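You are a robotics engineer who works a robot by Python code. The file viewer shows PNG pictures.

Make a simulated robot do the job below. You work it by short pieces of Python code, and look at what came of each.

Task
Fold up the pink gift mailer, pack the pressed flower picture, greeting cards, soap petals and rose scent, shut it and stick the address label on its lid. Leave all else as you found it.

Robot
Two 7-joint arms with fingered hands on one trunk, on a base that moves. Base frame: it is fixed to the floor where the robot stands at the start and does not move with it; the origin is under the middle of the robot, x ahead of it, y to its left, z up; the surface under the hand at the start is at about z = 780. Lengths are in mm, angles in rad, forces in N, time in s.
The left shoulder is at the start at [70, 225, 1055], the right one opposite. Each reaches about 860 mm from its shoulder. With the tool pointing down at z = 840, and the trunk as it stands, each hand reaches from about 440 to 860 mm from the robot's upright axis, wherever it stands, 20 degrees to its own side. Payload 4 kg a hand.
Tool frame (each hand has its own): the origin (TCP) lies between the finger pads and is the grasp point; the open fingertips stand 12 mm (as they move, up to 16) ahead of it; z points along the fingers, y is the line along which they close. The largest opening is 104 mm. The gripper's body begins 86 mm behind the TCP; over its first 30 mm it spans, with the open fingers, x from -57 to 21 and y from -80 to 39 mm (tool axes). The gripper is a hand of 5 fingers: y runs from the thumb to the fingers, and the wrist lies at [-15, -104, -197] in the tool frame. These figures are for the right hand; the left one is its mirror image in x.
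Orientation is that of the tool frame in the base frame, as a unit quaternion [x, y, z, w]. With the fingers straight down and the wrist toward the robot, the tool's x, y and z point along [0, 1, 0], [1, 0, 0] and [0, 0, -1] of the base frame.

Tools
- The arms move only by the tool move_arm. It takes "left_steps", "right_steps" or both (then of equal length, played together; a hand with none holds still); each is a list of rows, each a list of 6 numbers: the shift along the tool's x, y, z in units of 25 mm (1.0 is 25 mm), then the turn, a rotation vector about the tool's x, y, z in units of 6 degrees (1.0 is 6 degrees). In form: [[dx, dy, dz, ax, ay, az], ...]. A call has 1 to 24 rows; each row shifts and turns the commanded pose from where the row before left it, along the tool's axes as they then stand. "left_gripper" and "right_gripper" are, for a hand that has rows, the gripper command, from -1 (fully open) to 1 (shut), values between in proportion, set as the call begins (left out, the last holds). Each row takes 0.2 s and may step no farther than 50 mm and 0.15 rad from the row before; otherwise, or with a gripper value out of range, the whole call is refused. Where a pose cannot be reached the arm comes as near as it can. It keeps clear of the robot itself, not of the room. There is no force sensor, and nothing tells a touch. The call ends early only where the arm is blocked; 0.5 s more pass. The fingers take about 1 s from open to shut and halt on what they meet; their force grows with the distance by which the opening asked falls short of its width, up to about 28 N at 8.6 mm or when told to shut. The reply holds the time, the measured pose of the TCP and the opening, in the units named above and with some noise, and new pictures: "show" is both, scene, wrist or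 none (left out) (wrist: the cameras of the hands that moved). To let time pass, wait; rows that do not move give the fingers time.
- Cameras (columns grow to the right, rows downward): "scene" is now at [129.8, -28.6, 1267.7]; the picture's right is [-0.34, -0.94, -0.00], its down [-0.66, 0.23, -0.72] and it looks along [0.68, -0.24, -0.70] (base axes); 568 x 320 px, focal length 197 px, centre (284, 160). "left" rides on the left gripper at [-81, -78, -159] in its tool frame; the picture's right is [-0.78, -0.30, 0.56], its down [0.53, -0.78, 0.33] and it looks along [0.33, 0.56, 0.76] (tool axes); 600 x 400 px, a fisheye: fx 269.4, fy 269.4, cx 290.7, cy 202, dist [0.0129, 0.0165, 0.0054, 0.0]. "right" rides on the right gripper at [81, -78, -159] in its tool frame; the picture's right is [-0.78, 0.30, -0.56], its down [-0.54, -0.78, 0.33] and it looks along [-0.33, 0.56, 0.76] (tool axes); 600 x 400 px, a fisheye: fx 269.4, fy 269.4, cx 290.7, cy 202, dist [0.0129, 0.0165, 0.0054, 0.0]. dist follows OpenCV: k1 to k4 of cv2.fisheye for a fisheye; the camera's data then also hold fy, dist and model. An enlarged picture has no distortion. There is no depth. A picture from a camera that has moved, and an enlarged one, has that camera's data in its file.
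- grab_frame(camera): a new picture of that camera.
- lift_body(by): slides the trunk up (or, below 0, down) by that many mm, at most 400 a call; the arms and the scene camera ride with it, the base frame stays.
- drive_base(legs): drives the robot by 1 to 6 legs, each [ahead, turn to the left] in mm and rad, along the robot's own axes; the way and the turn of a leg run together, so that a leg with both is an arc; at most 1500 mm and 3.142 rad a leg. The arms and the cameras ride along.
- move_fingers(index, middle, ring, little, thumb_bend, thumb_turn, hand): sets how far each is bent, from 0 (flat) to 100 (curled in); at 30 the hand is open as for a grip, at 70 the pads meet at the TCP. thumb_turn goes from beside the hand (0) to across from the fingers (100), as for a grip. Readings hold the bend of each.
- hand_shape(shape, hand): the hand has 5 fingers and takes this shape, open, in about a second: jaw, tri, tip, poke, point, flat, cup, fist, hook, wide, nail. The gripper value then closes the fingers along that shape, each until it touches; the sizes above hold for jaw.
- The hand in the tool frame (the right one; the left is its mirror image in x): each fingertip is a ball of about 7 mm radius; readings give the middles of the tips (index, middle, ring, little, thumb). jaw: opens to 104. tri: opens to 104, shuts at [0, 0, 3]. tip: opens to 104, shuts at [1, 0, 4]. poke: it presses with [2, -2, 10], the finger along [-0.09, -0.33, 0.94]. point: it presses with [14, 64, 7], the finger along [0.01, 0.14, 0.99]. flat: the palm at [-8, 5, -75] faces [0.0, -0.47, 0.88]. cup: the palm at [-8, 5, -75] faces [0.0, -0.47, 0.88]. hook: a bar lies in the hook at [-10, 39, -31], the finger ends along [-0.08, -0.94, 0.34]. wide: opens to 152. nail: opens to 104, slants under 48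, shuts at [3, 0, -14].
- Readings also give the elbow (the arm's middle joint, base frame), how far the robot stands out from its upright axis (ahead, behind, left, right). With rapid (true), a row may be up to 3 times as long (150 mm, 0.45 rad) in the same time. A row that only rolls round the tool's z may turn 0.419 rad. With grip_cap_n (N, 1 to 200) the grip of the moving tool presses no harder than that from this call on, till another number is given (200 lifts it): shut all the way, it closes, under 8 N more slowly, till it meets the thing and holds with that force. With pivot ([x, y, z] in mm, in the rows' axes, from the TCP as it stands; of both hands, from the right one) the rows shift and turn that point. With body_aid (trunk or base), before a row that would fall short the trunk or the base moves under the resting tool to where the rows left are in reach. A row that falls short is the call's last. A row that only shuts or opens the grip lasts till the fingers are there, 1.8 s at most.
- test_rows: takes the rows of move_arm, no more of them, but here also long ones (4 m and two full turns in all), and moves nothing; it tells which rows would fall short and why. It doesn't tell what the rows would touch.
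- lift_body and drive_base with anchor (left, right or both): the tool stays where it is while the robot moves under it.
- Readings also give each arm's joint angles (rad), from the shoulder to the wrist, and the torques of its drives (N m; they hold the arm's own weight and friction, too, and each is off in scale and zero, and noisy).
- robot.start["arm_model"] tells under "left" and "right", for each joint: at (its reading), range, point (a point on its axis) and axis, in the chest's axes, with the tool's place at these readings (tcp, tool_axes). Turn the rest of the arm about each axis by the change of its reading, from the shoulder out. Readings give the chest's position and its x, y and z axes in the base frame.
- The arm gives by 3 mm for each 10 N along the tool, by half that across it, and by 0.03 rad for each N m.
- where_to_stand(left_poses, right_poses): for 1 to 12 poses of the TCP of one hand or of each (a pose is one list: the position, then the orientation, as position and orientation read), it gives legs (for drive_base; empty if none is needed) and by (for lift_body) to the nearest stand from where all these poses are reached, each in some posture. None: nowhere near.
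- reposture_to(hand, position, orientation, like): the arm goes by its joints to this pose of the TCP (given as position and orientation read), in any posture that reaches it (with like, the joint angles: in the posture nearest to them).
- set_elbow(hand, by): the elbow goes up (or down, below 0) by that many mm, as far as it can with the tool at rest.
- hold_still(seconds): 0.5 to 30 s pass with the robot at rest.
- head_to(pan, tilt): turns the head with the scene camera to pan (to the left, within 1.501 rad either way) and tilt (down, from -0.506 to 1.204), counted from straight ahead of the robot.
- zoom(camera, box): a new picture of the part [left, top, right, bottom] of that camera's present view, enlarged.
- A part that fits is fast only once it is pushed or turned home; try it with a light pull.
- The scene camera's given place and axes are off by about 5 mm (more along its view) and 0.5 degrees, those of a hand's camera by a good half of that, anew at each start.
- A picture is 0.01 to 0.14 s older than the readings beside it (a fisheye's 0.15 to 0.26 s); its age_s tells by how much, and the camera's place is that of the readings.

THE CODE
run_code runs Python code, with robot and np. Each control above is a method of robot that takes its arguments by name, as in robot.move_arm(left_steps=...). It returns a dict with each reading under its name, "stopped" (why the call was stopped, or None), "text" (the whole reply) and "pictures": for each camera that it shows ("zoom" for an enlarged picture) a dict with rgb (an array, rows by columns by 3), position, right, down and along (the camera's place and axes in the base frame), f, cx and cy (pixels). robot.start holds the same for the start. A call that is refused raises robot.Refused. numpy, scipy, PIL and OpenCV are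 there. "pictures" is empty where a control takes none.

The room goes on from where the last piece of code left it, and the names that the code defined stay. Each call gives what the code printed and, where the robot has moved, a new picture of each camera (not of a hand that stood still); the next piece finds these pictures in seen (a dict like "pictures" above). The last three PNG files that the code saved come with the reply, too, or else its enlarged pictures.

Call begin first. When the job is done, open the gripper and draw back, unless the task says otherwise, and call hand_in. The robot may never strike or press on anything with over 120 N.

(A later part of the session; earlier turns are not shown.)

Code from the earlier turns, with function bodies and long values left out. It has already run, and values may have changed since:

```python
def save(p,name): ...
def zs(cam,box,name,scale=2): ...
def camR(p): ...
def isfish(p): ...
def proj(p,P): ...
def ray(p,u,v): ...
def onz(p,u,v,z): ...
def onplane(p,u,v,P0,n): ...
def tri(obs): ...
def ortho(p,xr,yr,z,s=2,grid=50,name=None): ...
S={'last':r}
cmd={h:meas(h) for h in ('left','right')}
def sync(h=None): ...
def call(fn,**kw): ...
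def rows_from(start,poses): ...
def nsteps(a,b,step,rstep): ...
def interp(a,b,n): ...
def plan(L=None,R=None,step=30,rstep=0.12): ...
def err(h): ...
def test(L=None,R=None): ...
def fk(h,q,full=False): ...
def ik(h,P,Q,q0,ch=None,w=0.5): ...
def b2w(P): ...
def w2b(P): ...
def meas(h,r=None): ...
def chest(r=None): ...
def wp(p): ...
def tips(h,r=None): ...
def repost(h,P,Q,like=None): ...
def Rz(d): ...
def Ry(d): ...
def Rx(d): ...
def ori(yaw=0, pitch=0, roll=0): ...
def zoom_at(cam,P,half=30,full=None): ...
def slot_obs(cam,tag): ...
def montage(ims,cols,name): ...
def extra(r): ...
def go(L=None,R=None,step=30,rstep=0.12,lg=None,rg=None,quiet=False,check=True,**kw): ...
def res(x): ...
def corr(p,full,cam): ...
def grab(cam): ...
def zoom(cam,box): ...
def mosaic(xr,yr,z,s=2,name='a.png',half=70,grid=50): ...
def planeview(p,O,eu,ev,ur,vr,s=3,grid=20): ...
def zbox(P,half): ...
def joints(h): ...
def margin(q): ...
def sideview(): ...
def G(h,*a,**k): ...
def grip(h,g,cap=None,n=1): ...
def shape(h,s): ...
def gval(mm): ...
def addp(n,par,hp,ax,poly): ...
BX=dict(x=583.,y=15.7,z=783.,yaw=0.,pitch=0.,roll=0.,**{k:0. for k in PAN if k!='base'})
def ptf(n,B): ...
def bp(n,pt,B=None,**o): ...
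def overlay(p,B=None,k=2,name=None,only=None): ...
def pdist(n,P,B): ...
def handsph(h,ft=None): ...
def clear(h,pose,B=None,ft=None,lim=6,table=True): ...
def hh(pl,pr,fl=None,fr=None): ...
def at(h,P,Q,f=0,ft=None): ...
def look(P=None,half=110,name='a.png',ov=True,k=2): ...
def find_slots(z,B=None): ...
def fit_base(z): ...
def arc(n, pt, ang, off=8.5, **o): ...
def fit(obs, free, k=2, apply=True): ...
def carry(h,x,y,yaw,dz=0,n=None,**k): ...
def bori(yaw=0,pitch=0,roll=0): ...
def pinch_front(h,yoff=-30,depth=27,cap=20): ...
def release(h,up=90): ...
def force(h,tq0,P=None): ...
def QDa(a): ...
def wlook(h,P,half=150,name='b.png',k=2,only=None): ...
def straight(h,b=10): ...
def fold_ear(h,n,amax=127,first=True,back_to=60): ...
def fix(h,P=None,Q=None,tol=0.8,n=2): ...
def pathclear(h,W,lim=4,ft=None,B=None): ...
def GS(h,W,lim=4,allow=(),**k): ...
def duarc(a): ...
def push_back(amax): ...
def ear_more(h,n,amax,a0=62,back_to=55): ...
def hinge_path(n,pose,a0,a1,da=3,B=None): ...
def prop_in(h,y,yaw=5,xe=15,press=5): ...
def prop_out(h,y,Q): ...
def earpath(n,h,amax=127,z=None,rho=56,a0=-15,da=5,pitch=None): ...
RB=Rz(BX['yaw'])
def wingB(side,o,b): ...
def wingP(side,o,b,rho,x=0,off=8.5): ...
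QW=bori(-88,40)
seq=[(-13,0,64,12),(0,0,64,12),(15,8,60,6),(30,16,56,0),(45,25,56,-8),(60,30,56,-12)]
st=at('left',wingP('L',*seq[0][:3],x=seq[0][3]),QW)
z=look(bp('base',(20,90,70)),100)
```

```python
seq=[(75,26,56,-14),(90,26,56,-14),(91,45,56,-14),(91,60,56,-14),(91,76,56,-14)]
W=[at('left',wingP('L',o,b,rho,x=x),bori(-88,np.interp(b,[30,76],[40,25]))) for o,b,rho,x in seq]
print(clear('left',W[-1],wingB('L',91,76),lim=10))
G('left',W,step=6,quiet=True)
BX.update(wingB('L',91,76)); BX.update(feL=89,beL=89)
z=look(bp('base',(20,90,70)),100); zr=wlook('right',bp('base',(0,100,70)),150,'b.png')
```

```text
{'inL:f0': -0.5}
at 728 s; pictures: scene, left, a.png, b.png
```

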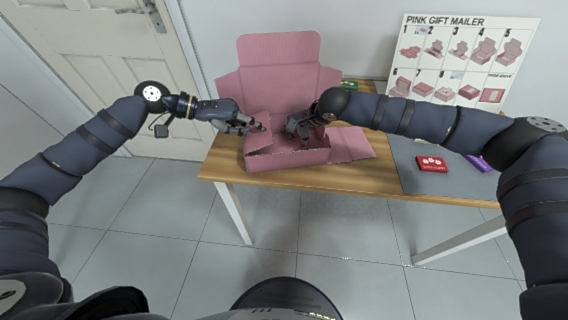

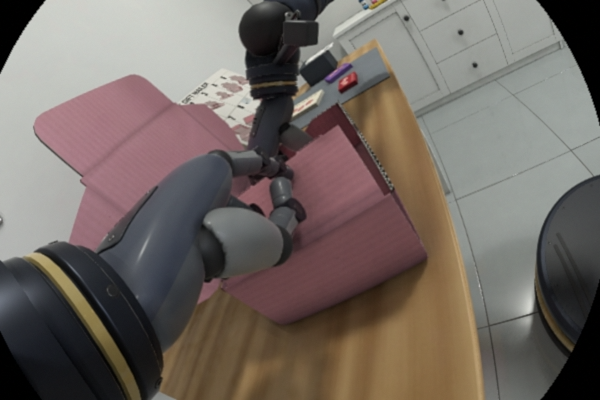

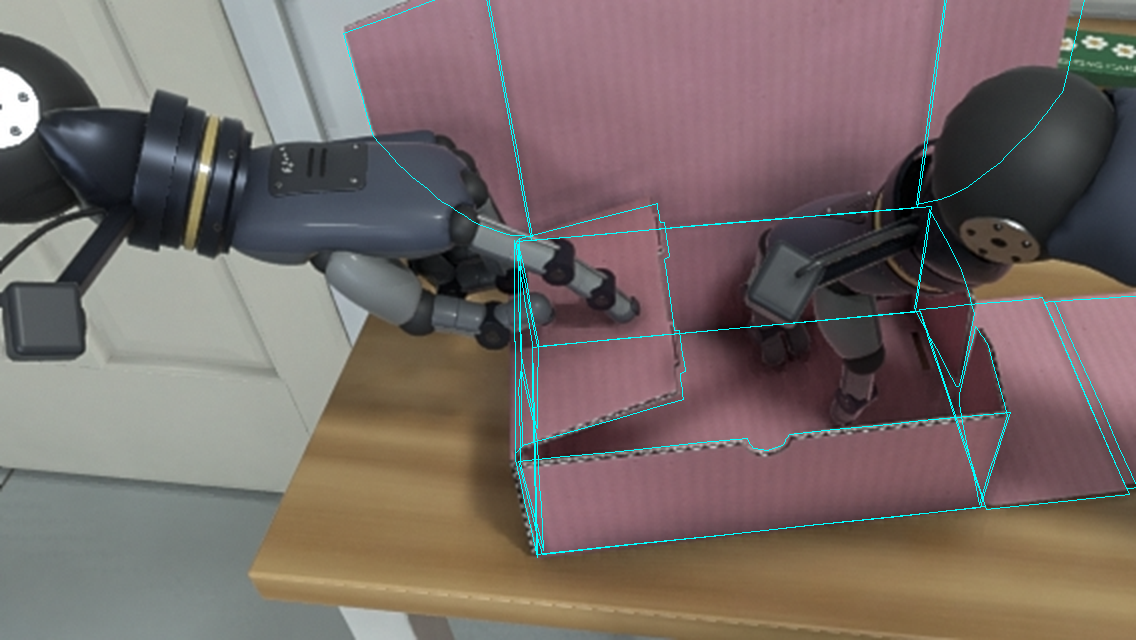

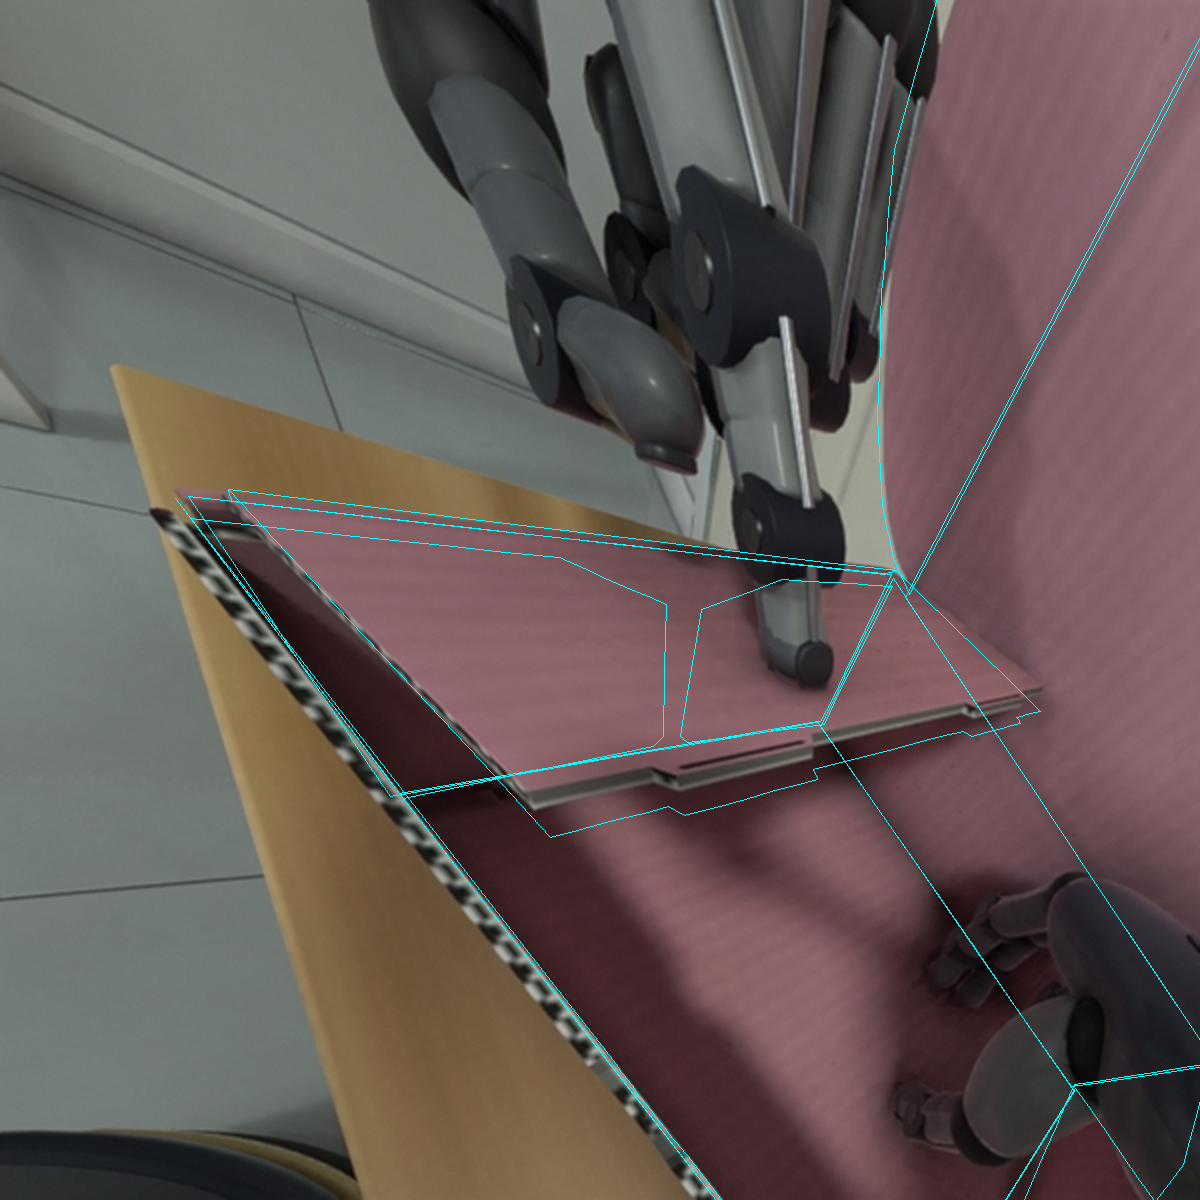

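```python
seq=[(88,55,56,-14),(80,35,56,-14),(65,25,56,-14),(50,15,56,-14),(42,12,56,-14)]
G('left',[at('left',wingP('L',o,b,rho,x=x),bori(-88,np.interp(b,[30,76],[40,25]))) for o,b,rho,x in seq],step=10,quiet=True)
G('left',(cmd['left'][0]+RB.apply([0,50,30]),cmd['left'][1]),step=20)
shape('left','jaw'); grip('left',gval(72)); print(S['last']['left_fingertips'])
BX.update(wingB('L',58,26))
z=look(bp('base',(20,90,70)),100); zr=wlook('right',bp('base',(0,130,70)),150,'b.png')
```

```text
left at [461.73 364.2  868.7 ] err [ 1.98 -1.59 -1.17] [ 0.1  -0.15  0.2 ] open 0.0
left opening 71.2 {}
[[-5.8, 43.2, 3.8], [11.5, 44.1, 4.1], [27.7, 45.1, 0.3], [42.7, 43.7, -13.9], [0.1, -42.4, 3.0]]
at 735 s; pictures: scene, left, a.png, b.png
```

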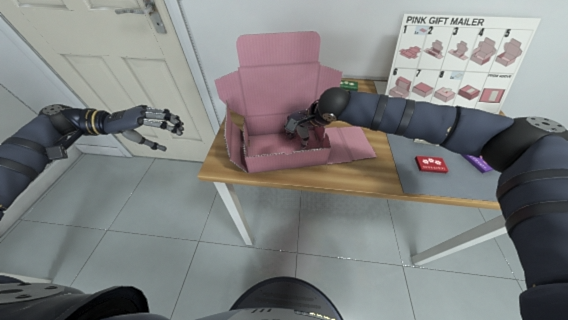

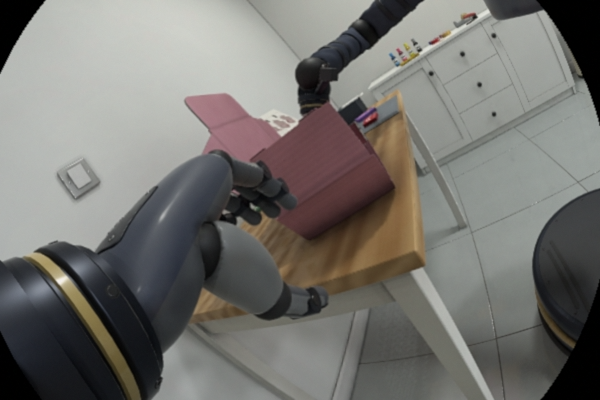

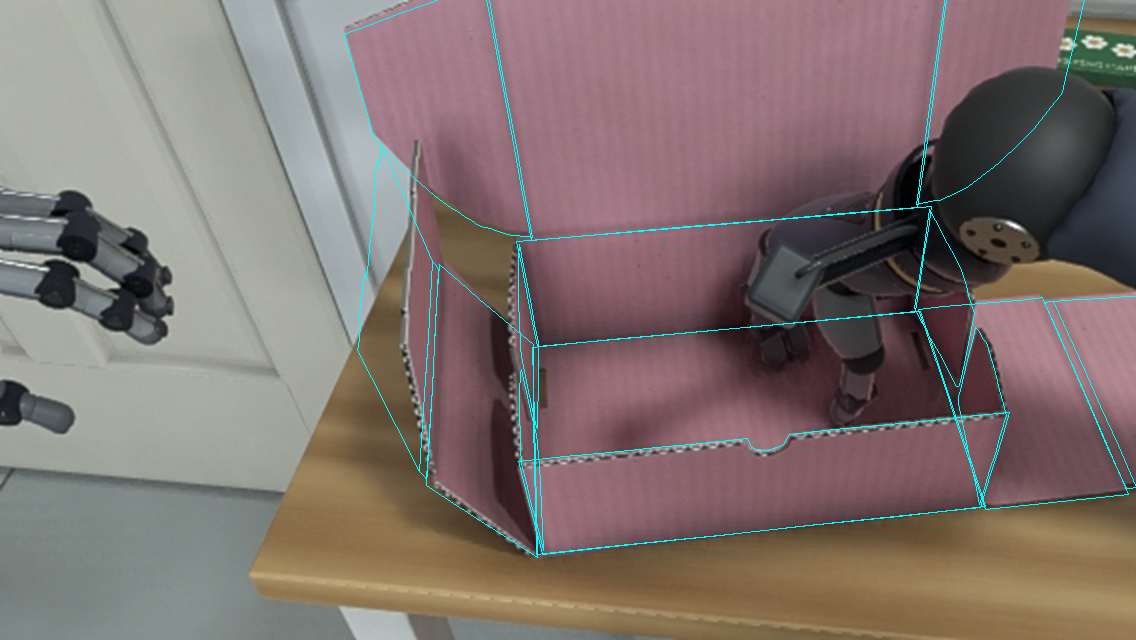

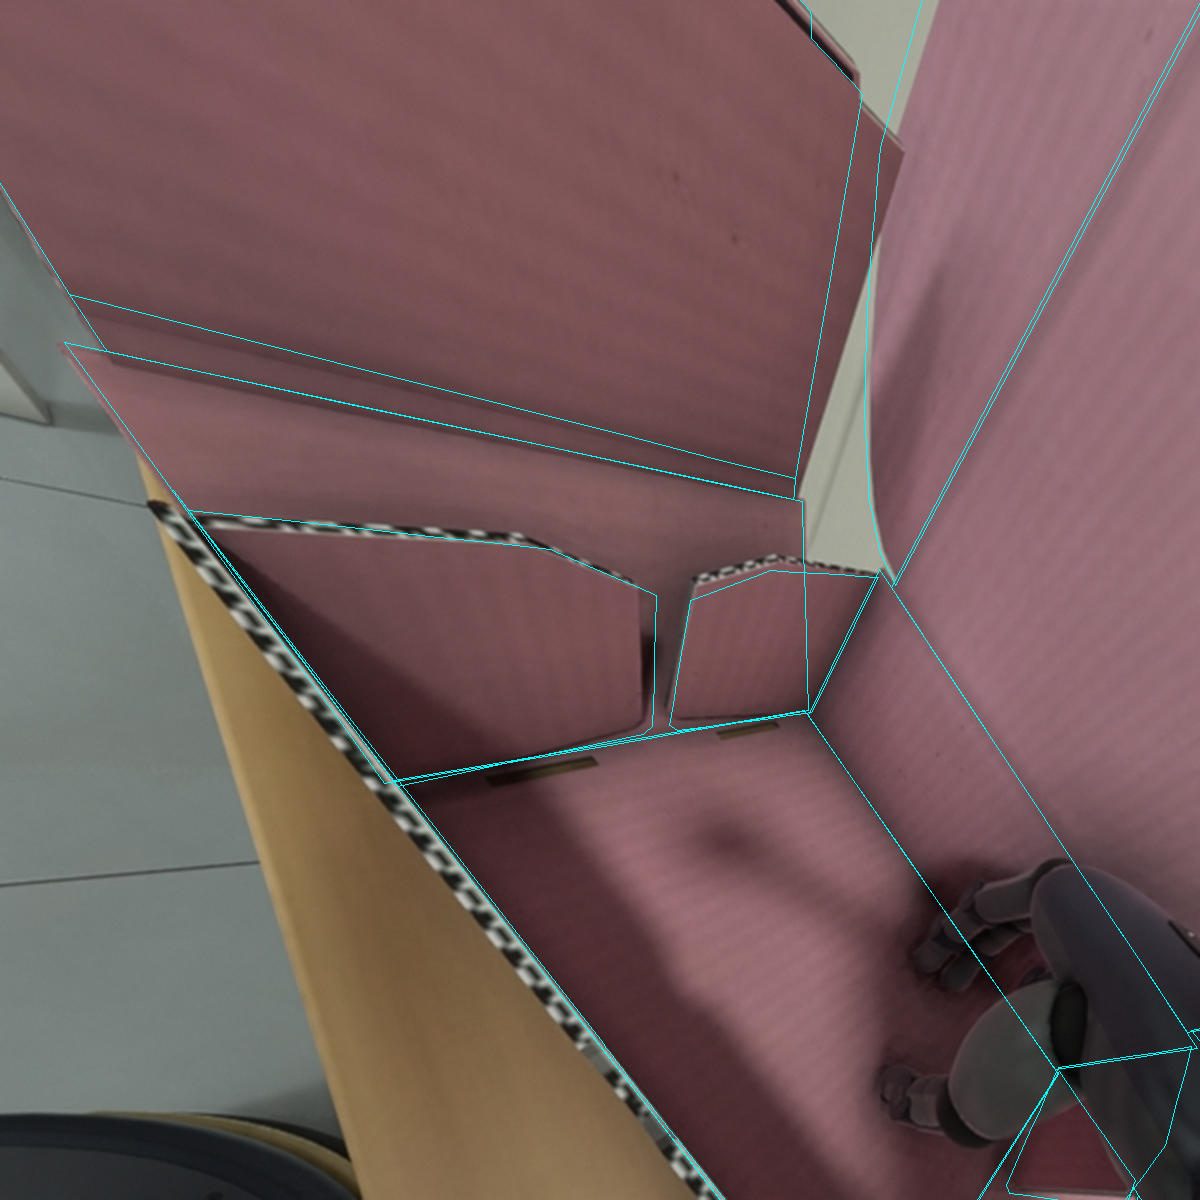

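```python
BX.update(wingB('L',59,40))
def jawft(h,op):
    d=op/2+7.2; s_=1 if h=='right' else -1
    return np.array([[6*s_,d,3.8],[-11*s_,d,4],[-28*s_,d+1,0],[-43*s_,min(d+4,57),-13],[0,-d,3]])
def rollpose(h,side,o,b,op,rho=60,x=-10,ythumb=127.3,pitch=None):
    s_=1 if side=='L' else -1; P=wingP(side,o,b,rho,x=x); Pl=RB.inv().apply(P-bp('base',(0,0)))
    d=op+14.4
    if pitch is None:
        dy=ythumb-s_*Pl[1]; pitch=np.degrees(np.arccos(np.clip(dy/d,-1,1)))
    Q=bori(-s_*90,pitch); return (P-Q.apply([0,op/2+7.2,4]),Q),pitch
def rollplan(side):
    return [(50,34,72,60,42),(59,40,72,60,42),(75,42,72,60,42),(90,45,72,60,42),(90,62,72,60,42),(90,76,72,60,None),(90,90,72,60,None),(90,100,64,60,None),(90,115,60,60,None),(90,130,53,60,None),(90,142,45,60,None),(90,154,35,59,None),(90,166,24,58,None),(90,175,16,57,None)]
for o,b,op,rho,pt in rollplan('L'):
    ps,pt=rollpose('left','L',o,b,op,rho,pitch=pt); B=wingB('L',o,b); ft=jawft('left',op)
    print(o,b,op,round(pt),RB.inv().apply(ps[0]-bp('base',(0,0))).round(),ik('left',*ps,joints('left'))[1].round(1),{k:v for k,v in clear('left',ps,B,ft,lim=5).items() if not k.startswith(('feL','beL'))},hh(ps,cmd['right'],fl=ft))
```

```text
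50 34 72 42 [-10. 220.  99.] 0.0 {'inL:f2': 1.0, 'inL:f0': -0.4, 'inL:f1': -0.5} (168, 'f0', 'cam')
59 40 72 42 [-10. 193. 108.] 0.0 {'inL:f2': 2.0, 'inL:f0': -0.3, 'inL:f1': -0.5} (142, 'f0', 'cam')
75 42 72 42 [-10. 153. 113.] 0.0 {'inL:f2': 2.9, 'inL:f0': -0.3, 'inL:f1': -0.5} (107, 'f0', 'cam')
90 45 72 42 [-10. 114. 107.] 0.0 {'inL:f2': 3.4, 'inL:f0': -0.3, 'inL:f1': -0.5} (80, 'f0', 'cam')
90 62 72 42 [-10. 101.  93.] 0.0 {'outL:th': 3.3, 'inL:f2': 3.6, 'inL:f0': -0.3, 'inL:f1': -0.5} (76, 'f0', 'cam')
90 76 72 37 [-10.  95.  83.] 0.0 {'outL:th': 0.4, 'inL:f2': 3.6, 'inL:f0': -0.3, 'inL:f1': -0.5} (70, 'f2', 'palm')
90 90 72 32 [-10.  93.  72.] 0.0 {'outL:th': 0.3, 'inL:f2': 3.4, 'inL:f0': -0.3, 'inL:f1': -0.5} (64, 'f2', 'palm')
90 100 64 18 [-10.  91.  72.] 0.0 {'outL:th': 0.1, 'inL:f2': 3.5, 'inL:f0': -0.3, 'inL:f1': -0.5} (61, 'f3', 'f0')
90 115 60 14 [-10.  92.  59.] 0.0 {'outL:th': 0.0, 'inL:f2': 3.3, 'inL:f0': -0.3, 'inL:f1': -0.5} (60, 'f3', 'f0')
90 130 53 11 [-10.  95.  46.] 0.0 {'outL:th': -0.0, 'inL:f2': 2.8, 'inL:f0': -0.4, 'inL:f1': -0.5} (59, 'f2', 'palm')
90 142 45 9 [-10.  99.  38.] 0.0 {'outL:th': -0.0, 'inL:f2': 2.3, 'inL:f0': -0.4, 'inL:f1': -0.5} (63, 'f2', 'f0')
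90 154 35 10 [-10. 104.  30.] 0.0 {'outL:th': -0.0, 'inL:f2': 1.6, 'inL:f0': -0.4, 'inL:f1': -0.5} (70, 'f2', 'f0')
90 166 24 12 [-10. 109.  25.] 0.0 {'outL:th': 0.0, 'inL:f2': 0.6, 'inL:f0': -0.5, 'inL:f1': -0.5, 'inL:f3': 4.0} (80, 'f2', 'f0')
90 175 16 19 [-10. 114.  22.] 0.0 {'outL:th': 0.1, 'stL:f0': 3.3, 'stL:f3': 2.7, 'inL:f2': -0.5, 'inL:f0': -0.5, 'inL:f1': -0.5, 'inL:f3': -0.8} (93, 'f2', 'f0')
at 735 s; pictures: none, as the robot has not moved
```

```python
def roll_run(h,side,steps):
    cur=S['last'][h+'_opening']
    for o,b,op,rho,pt in steps:
        ps,pt=rollpose(h,side,o,b,op,rho,pitch=pt)
        G(h,ps,step=5,rstep=0.06,quiet=True)
        if abs(op-S.get('op_'+h,cur))>2: call('move_arm',**{h+'_steps':[[0]*6],h+'_gripper':gval(op)}); S['op_'+h]=op
        print(o,b,op,S['last'][h+'_opening'],'err',err(h)[0],'tips',RB.inv().apply(tips(h)[[1,4]]-bp('base',(0,0))).round().tolist())
    BX.update(wingB(side,o,b))
S['op_left']=72
RP=rollplan('L'); ps,_=rollpose('left','L',*RP[0][:4],pitch=42)
GS('left',ps,step=20); fix('left')
roll_run('left','L',RP[1:9])
z=look(bp('base',(20,90,70)),100); zr=wlook('right',bp('base',(0,100,60)),150,'b.png')
```

```text
left at [474.75 268.82 880.7 ] err [-0.45 -0.13 -0.81] [-0.02  0.05 -0.04] open 71.5
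59 40 72 71.4 err [-2.15  1.01 -0.53] tips [[-0.0, 159.0, 134.0], [-12.0, 226.0, 75.0]]
75 42 72 72.3 err [-2.49  1.    0.42] tips [[-1.0, 119.0, 140.0], [-12.0, 185.0, 82.0]]
90 45 72 71.7 err [-1.11  1.99  1.45] tips [[1.0, 81.0, 134.0], [-10.0, 147.0, 76.0]]
90 62 72 72.1 err [-0.8   0.88 -1.48] tips [[1.0, 67.0, 119.0], [-10.0, 133.0, 60.0]]
90 76 72 72.2 err [-0.64 -0.26 -1.9 ] tips [[-0.0, 58.0, 105.0], [-10.0, 129.0, 52.0]]
90 90 72 72.0 err [-0.81  0.94 -2.67] tips [[-0.0, 54.0, 89.0], [-10.0, 130.0, 43.0]]
90 100 64 55.6 err [-0.53  2.58 -2.34] tips [[1.0, 58.0, 77.0], [-11.0, 126.0, 55.0]]
90 115 60 60.1 err [-0.84 -1.22 -2.05] tips [[-0.0, 52.0, 63.0], [-11.0, 126.0, 45.0]]
at 752 s; pictures: scene, left, a.png, b.png
```

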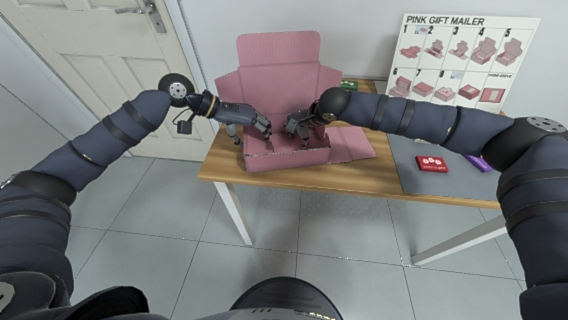

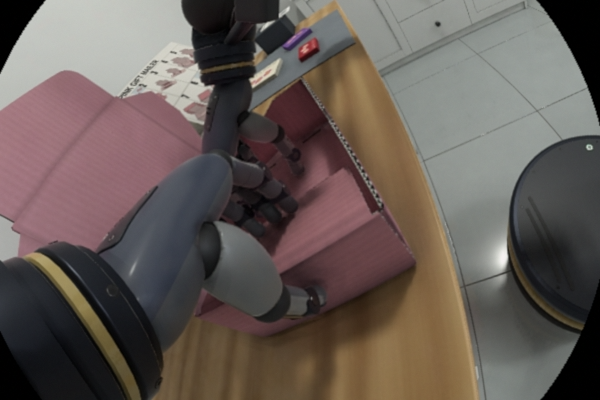

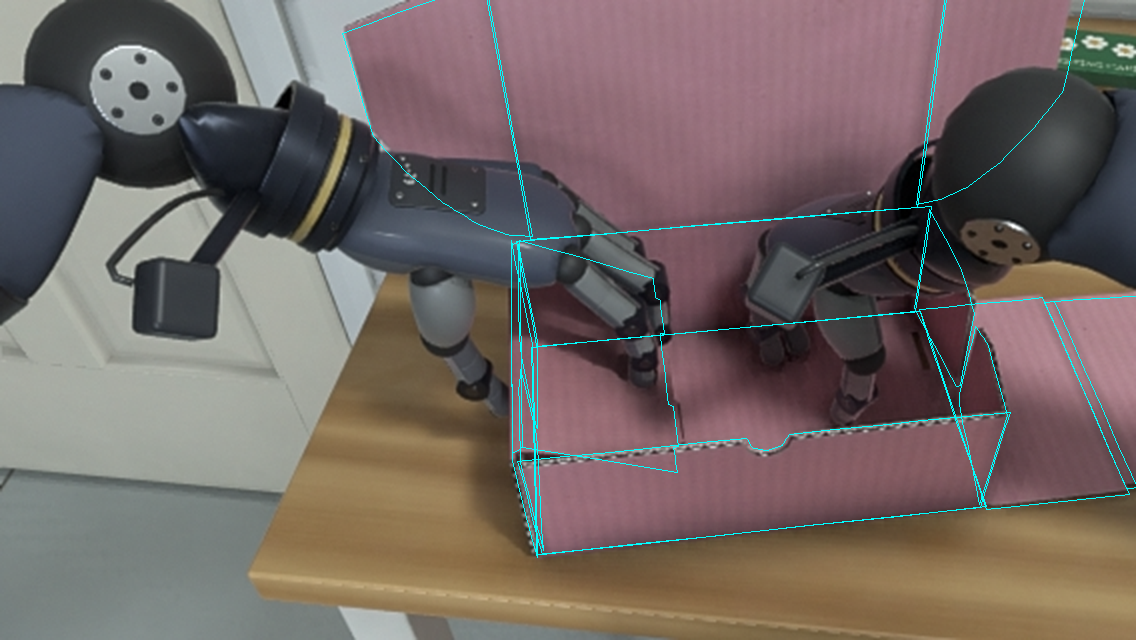

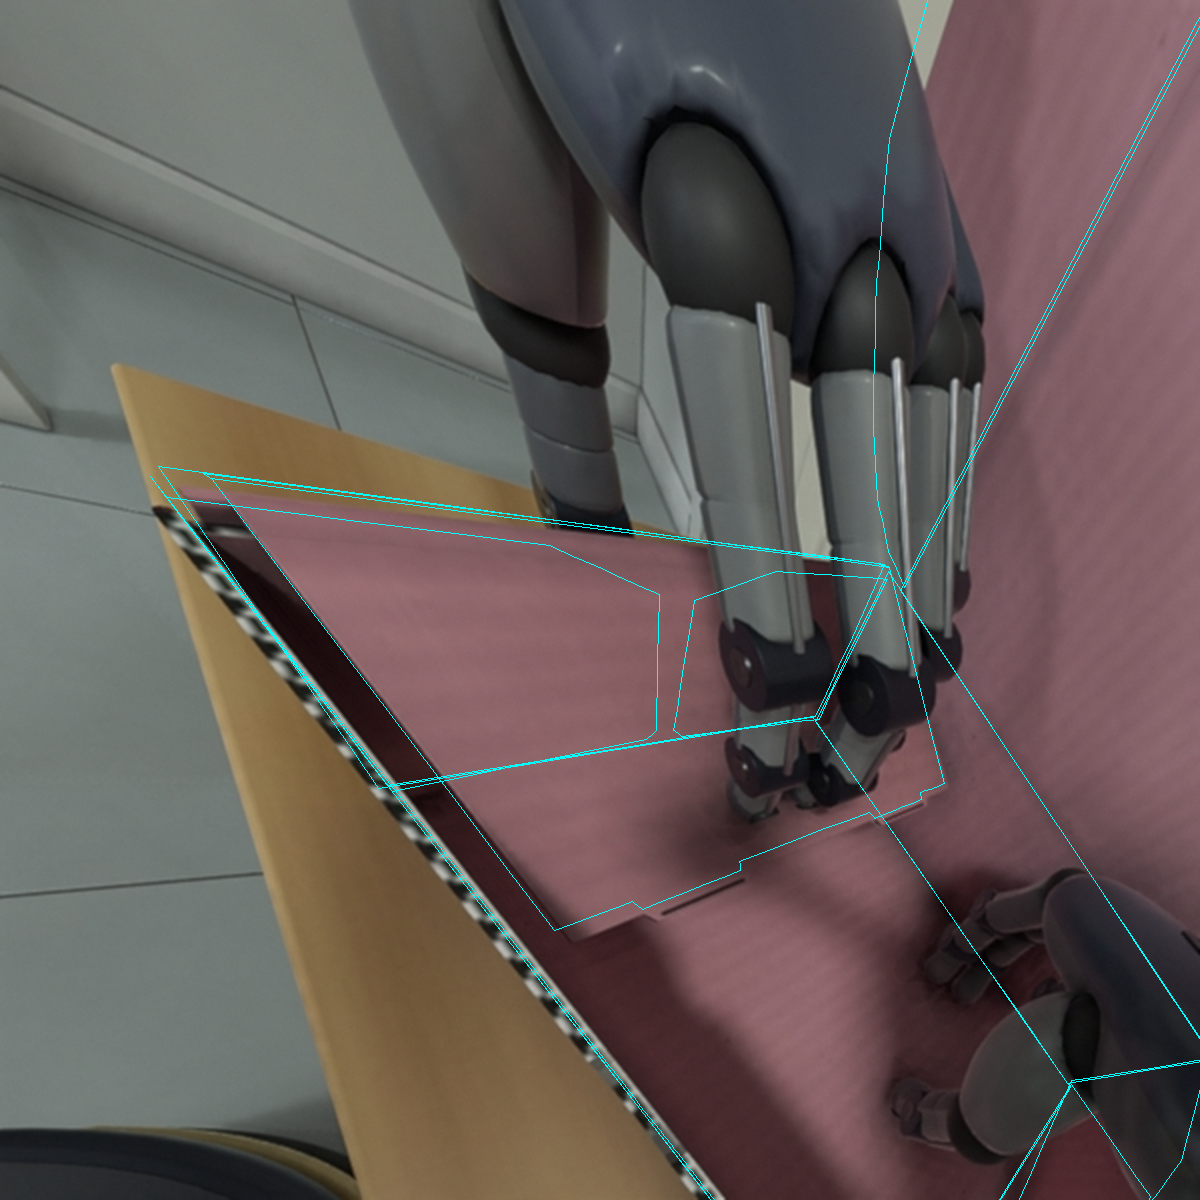

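```python
roll_run('left','L',[(90,130,53,59,None),(90,142,45,58,None),(90,154,35,57,8),(90,166,24,56,6)])
z=look(bp('base',(20,90,70)),80); zr=wlook('right',bp('base',(0,105,20)),110,'b.png',only=['base'])
```

```text
90 130 53 51.1 err [ 0.01  0.54 -1.15] tips [[2.0, 62.0, 48.0], [-10.0, 126.0, 34.0]]
90 142 45 43.8 err [0.14 1.46 0.33] tips [[2.0, 70.0, 40.0], [-10.0, 126.0, 27.0]]
90 154 35 30.2 err [-1.86  3.83 -1.27] tips [[0.0, 88.0, 31.0], [-12.0, 125.0, 27.0]]
90 166 24 26.8 err [-1.42  0.36 -0.82] tips [[-0.0, 89.0, 27.0], [-13.0, 125.0, 26.0]]
at 761 s; pictures: scene, left, a.png, b.png
```

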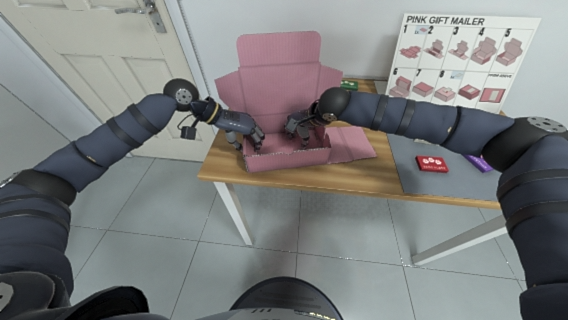

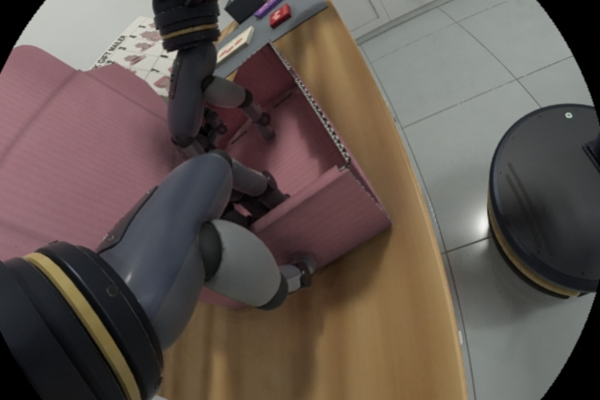

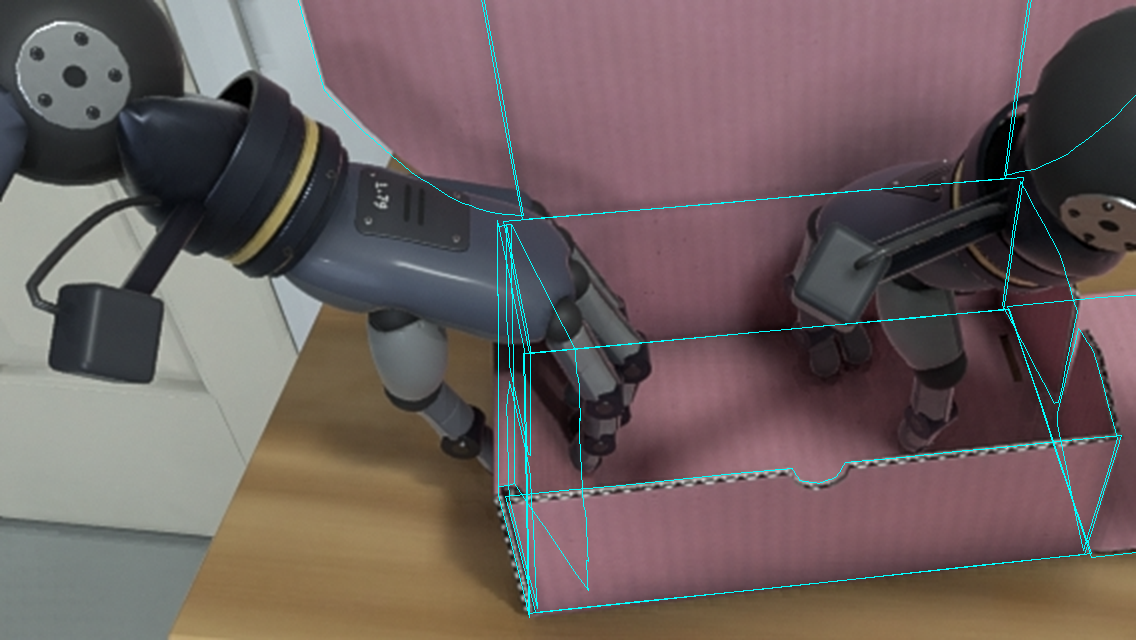

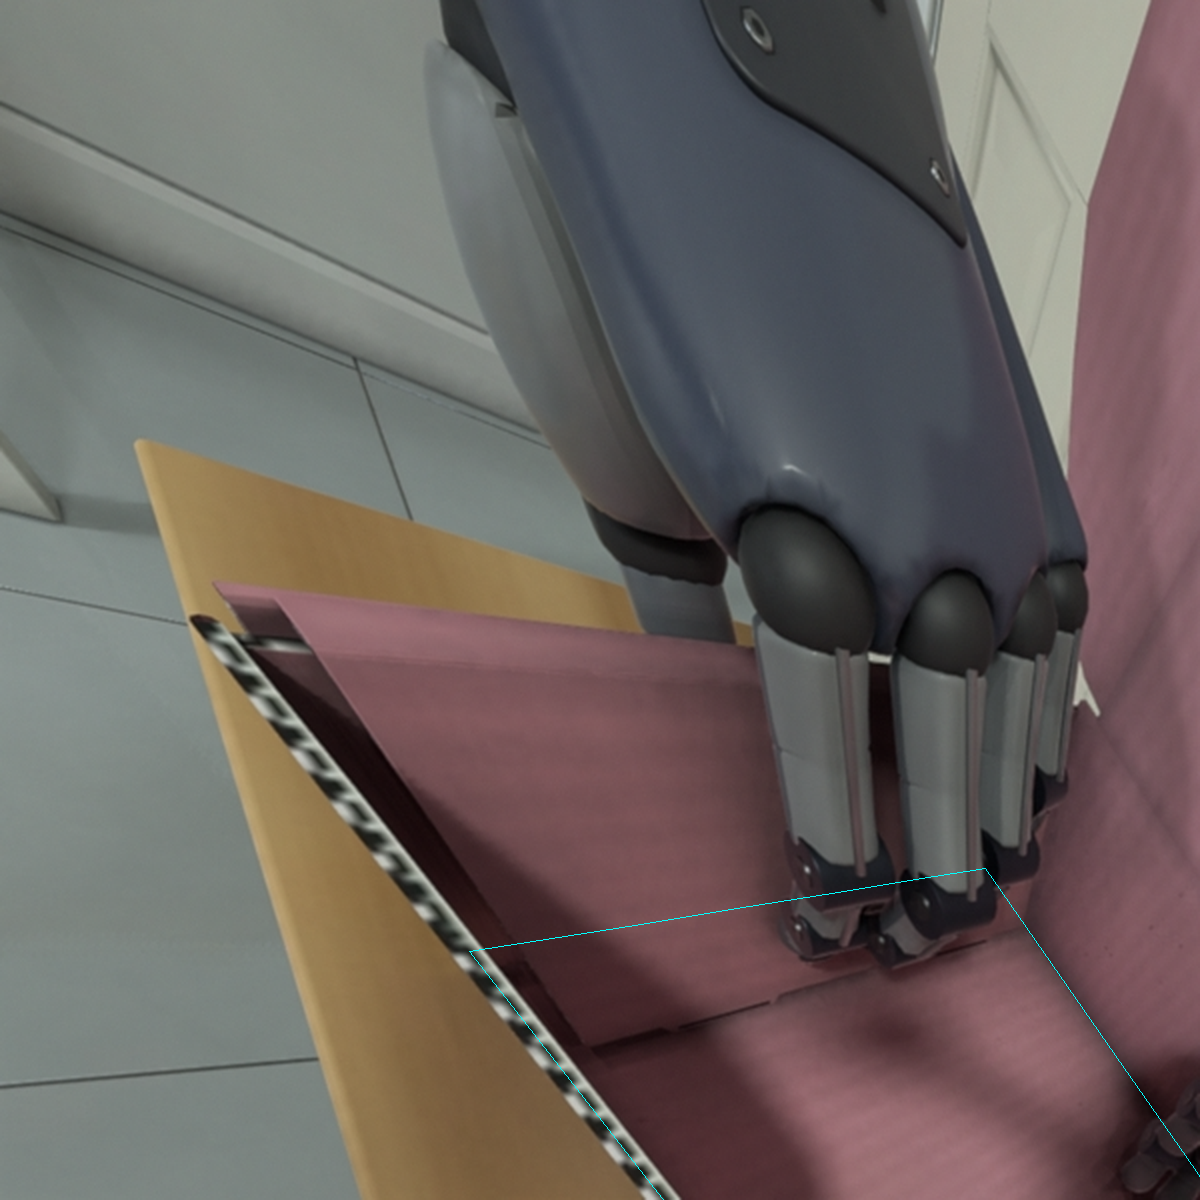

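```python
def ltips(h): return RB.inv().apply(tips(h)-bp('base',(0,0))).round(1).tolist()
Qs=bori(-90,3)
G('left',(bp('base',(-10,111,27)),Qs),step=3); grip('left',gval(16)); print(ltips('left'))
G('left',(bp('base',(-10,114,27)),Qs),step=3); grip('left',gval(6),cap=20); print(ltips('left'))
grip('left',1,cap=25,n=3); print(ltips('left'))
BX.update(wingB('L',90,180))
z=look(bp('base',(20,90,70)),80); zr=wlook('right',bp('base',(0,105,20)),110,'b.png',only=['base'])
```

```text
left at [500.5 161.6 811.5] err [-1.14 -1.28  1.5 ] [0.13 0.01 0.08] open 27.2
left opening 23.7 {}
[[-17.1, 91.5, 24.5], [-0.8, 91.3, 25.8], [15.1, 92.6, 28.6], [30.8, 94.8, 41.3], [-12.2, 125.1, 26.4]]
left at [500.05 162.6  812.  ] err [-0.86 -3.19  2.  ] [-0.2  -0.1  -0.04] open 23.7
left opening 23.7 {}
[[-17.4, 91.7, 25.2], [-1.0, 91.4, 26.4], [15.3, 91.6, 30.3], [30.6, 94.9, 42.0], [-12.4, 125.4, 26.1]]
left opening 22.4 {}
[[-17.0, 92.2, 25.0], [-1.5, 92.2, 24.9], [16.4, 92.7, 28.7], [30.1, 95.6, 40.5], [-11.8, 125.2, 24.9]]
at 765 s; pictures: scene, left, a.png, b.png
```

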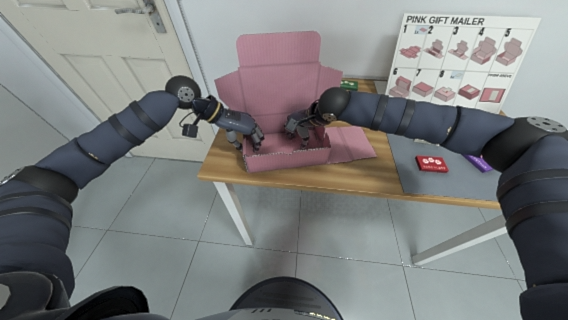

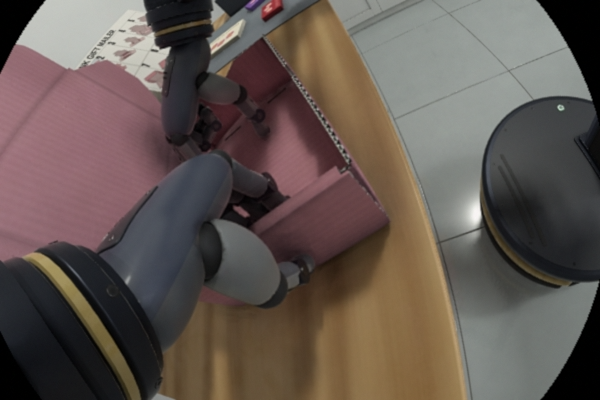

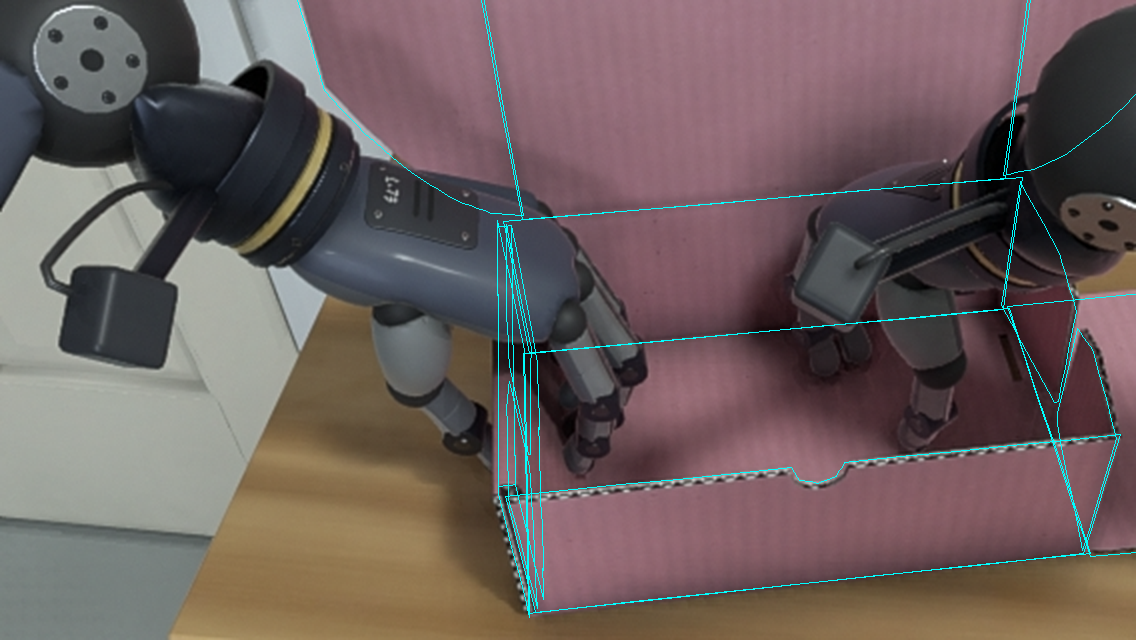

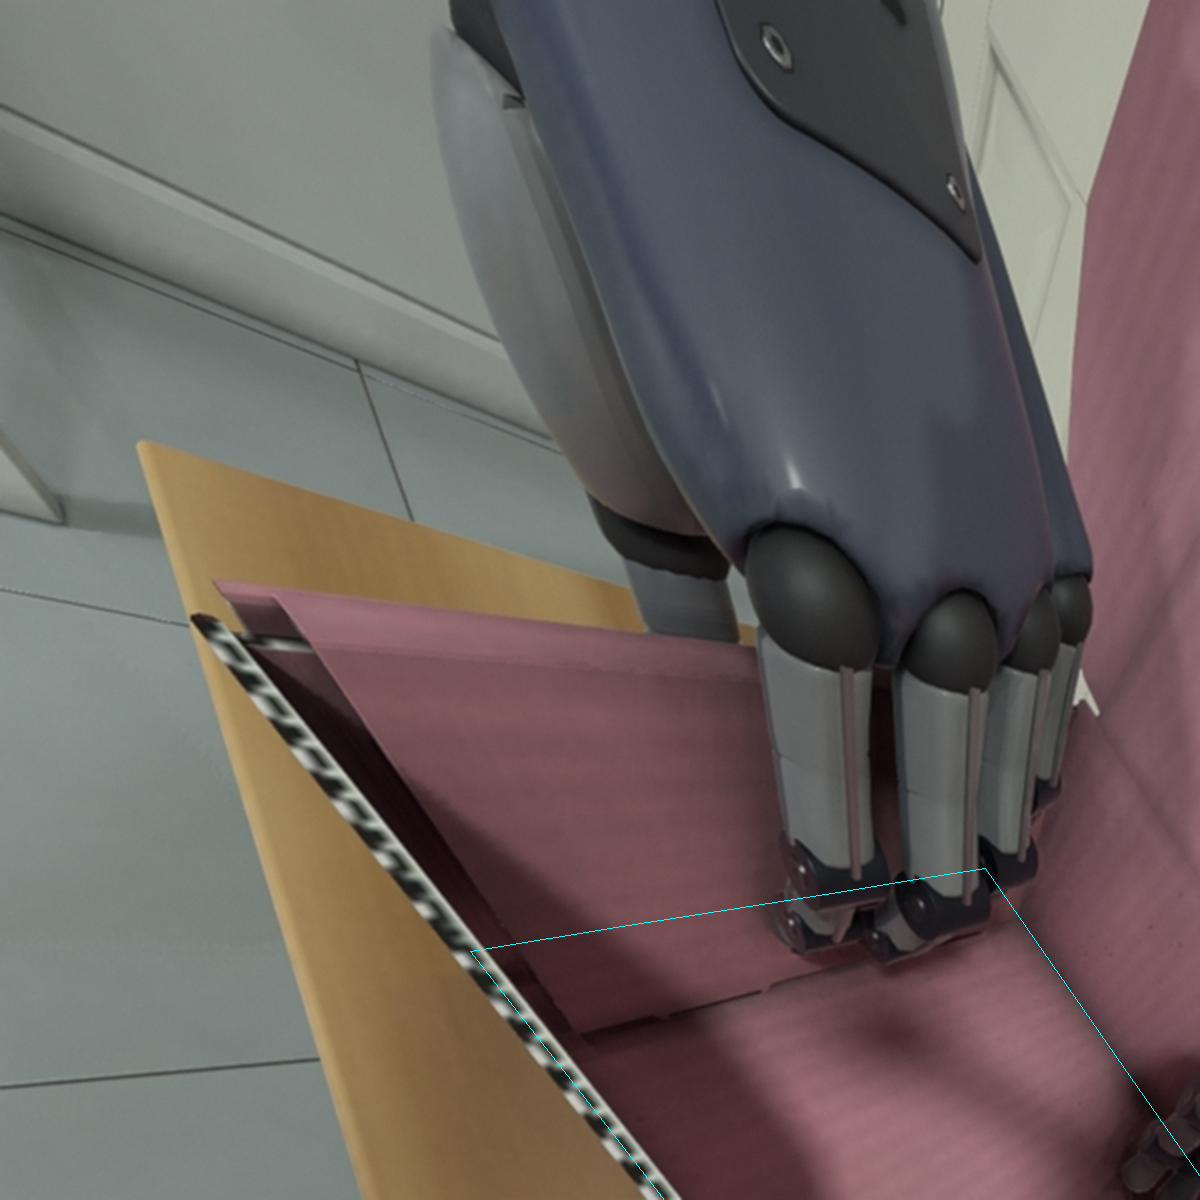

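```python
tq=np.array(S['last']['left_joint torques'])
for dz,pt in ((1,6),(2,9),(3,12)):
    G('left',(bp('base',(-10,114,27+dz)),bori(-90,pt)),step=1.5,rstep=0.03,quiet=True); call('hold_still',seconds=0.5)
    print(dz,pt,S['last']['left_opening'],ltips('left'),force('left',tq))
    if S['last']['left_opening']<12: break
z=look(bp('base',(20,90,70)),80); zr=wlook('right',bp('base',(0,105,20)),110,'b.png',only=['base'])
```

```text
1 6 19.3 [[-18.5, 97.7, 26.8], [-1.0, 96.8, 27.0], [16.5, 97.6, 29.7], [30.8, 100.4, 43.0], [-12.1, 123.9, 26.1]] [-0.13 -3.83  2.18]
2 9 17.5 [[-18.0, 99.6, 27.7], [0.1, 99.2, 28.7], [17.0, 98.7, 31.8], [31.5, 101.0, 44.1], [-12.0, 122.6, 26.0]] [-0.03 -6.83  4.79]
3 12 11.8 [[-17.3, 102.4, 27.1], [1.5, 102.3, 28.2], [17.0, 101.5, 31.0], [31.8, 102.2, 44.8], [-10.4, 121.1, 25.7]] [-0.45 -9.63  5.55]
at 770 s; pictures: scene, left, a.png, b.png
```

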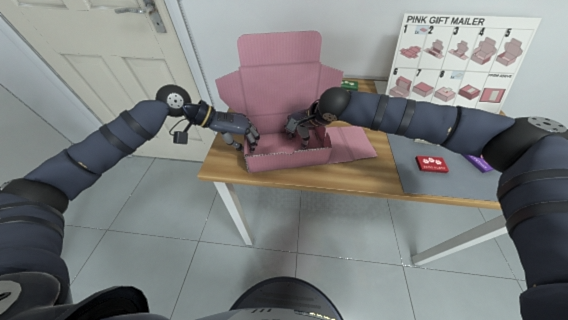

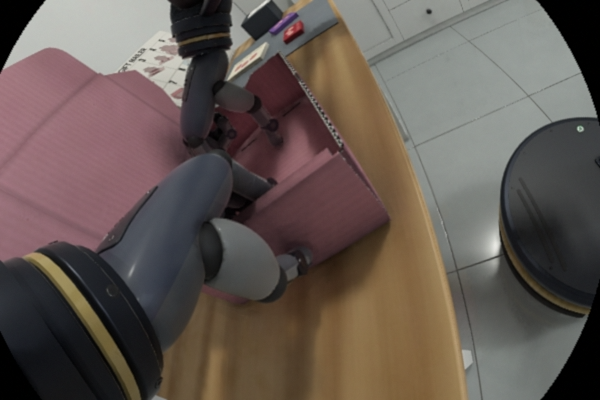

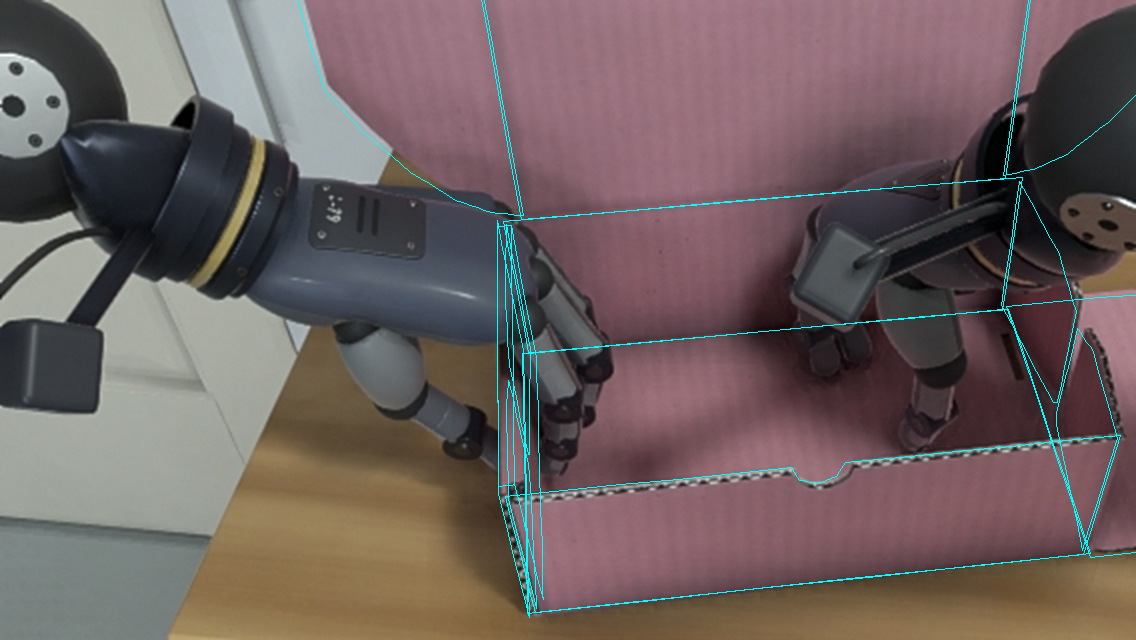

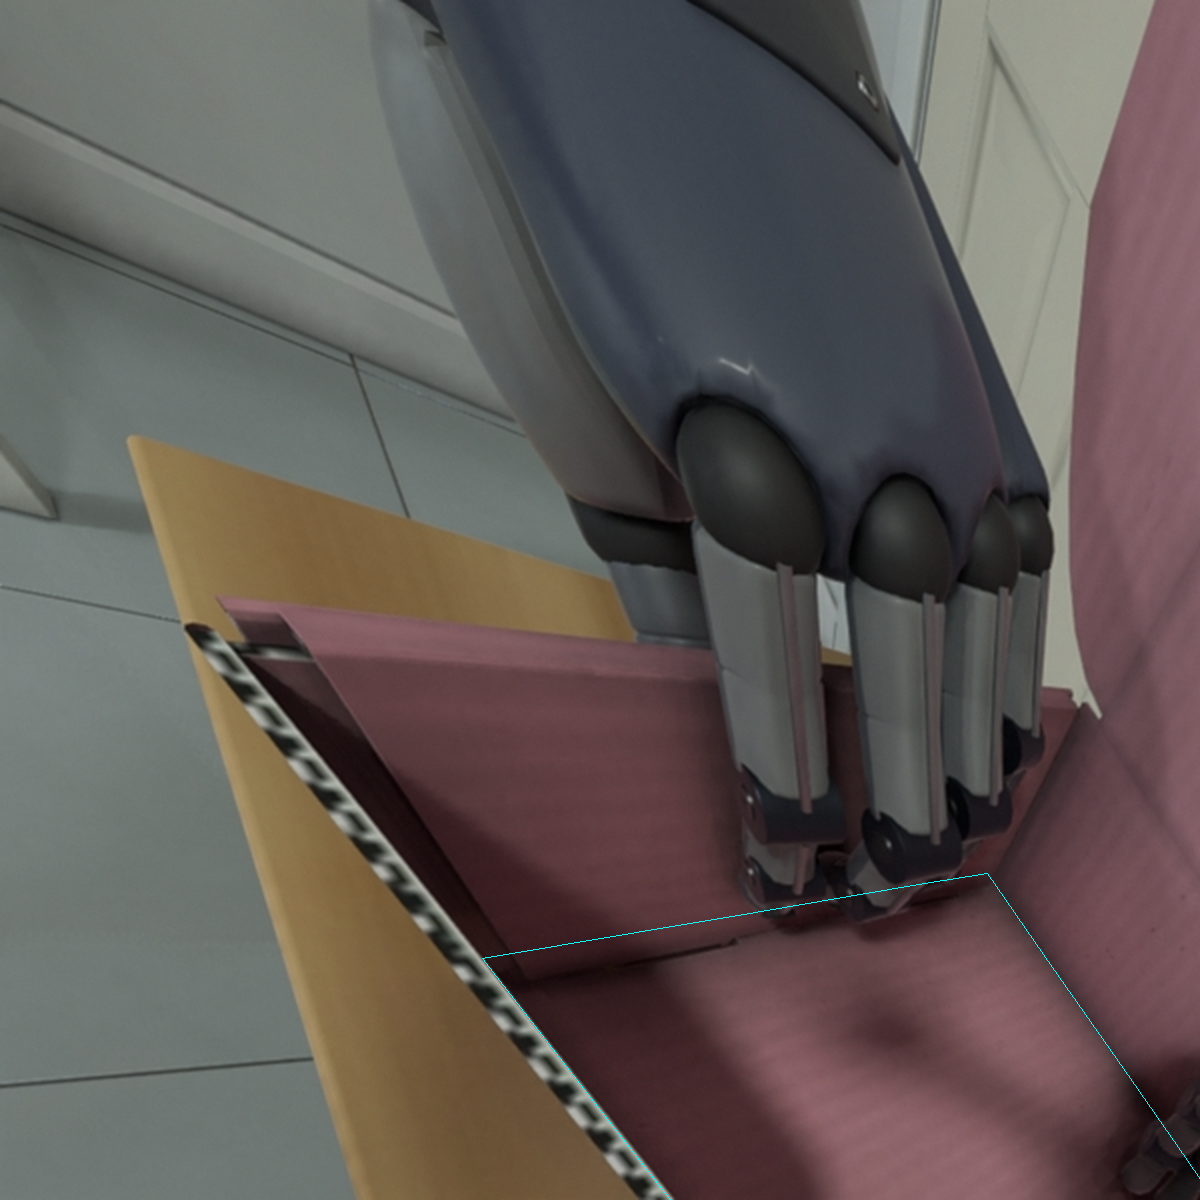

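```python
for y,dz,pt in ((116,3,12),(118,3,12),(118,2,9),(118,1,6),(117,0,3)):
    G('left',(bp('base',(-10,y,27+dz)),bori(-90,pt)),step=1.5,rstep=0.03,quiet=True); call('hold_still',seconds=0.5)
    print(y,dz,pt,S['last']['left_opening'],ltips('left'),force('left',tq))
zr=wlook('right',bp('base',(0,110,5)),60,'b.png',only=['base'])
```

```text
116 3 12 11.7 [[-17.2, 104.9, 27.5], [0.6, 104.0, 28.4], [16.2, 103.2, 31.2], [31.0, 103.8, 45.0], [-11.2, 122.9, 25.9]] [ 0.36 -2.65  8.35]
118 3 12 11.1 [[-17.7, 104.8, 26.4], [0.4, 104.7, 26.9], [16.2, 104.6, 30.0], [31.0, 105.2, 43.8], [-11.8, 123.2, 25.6]] [-0.46 -1.34  7.63]
118 2 9 9.8 [[-18.5, 106.2, 26.6], [1.3, 105.3, 26.5], [16.2, 104.5, 30.7], [31.9, 104.3, 43.9], [-11.9, 123.8, 25.7]] [-1.2  -1.15  5.52]
118 1 6 9.4 [[-14.9, 106.3, 26.0], [0.3, 105.5, 26.2], [15.5, 105.6, 30.5], [30.9, 103.6, 43.6], [-10.9, 123.6, 26.5]] [ 0.32 -1.53  0.54]
117 0 3 9.4 [[-15.1, 106.3, 25.5], [0.1, 105.5, 25.7], [15.3, 105.3, 30.0], [30.7, 102.6, 43.0], [-11.1, 123.6, 26.9]] [-1.44 -2.83  0.91]
at 776 s; pictures: scene, left, b.png
```

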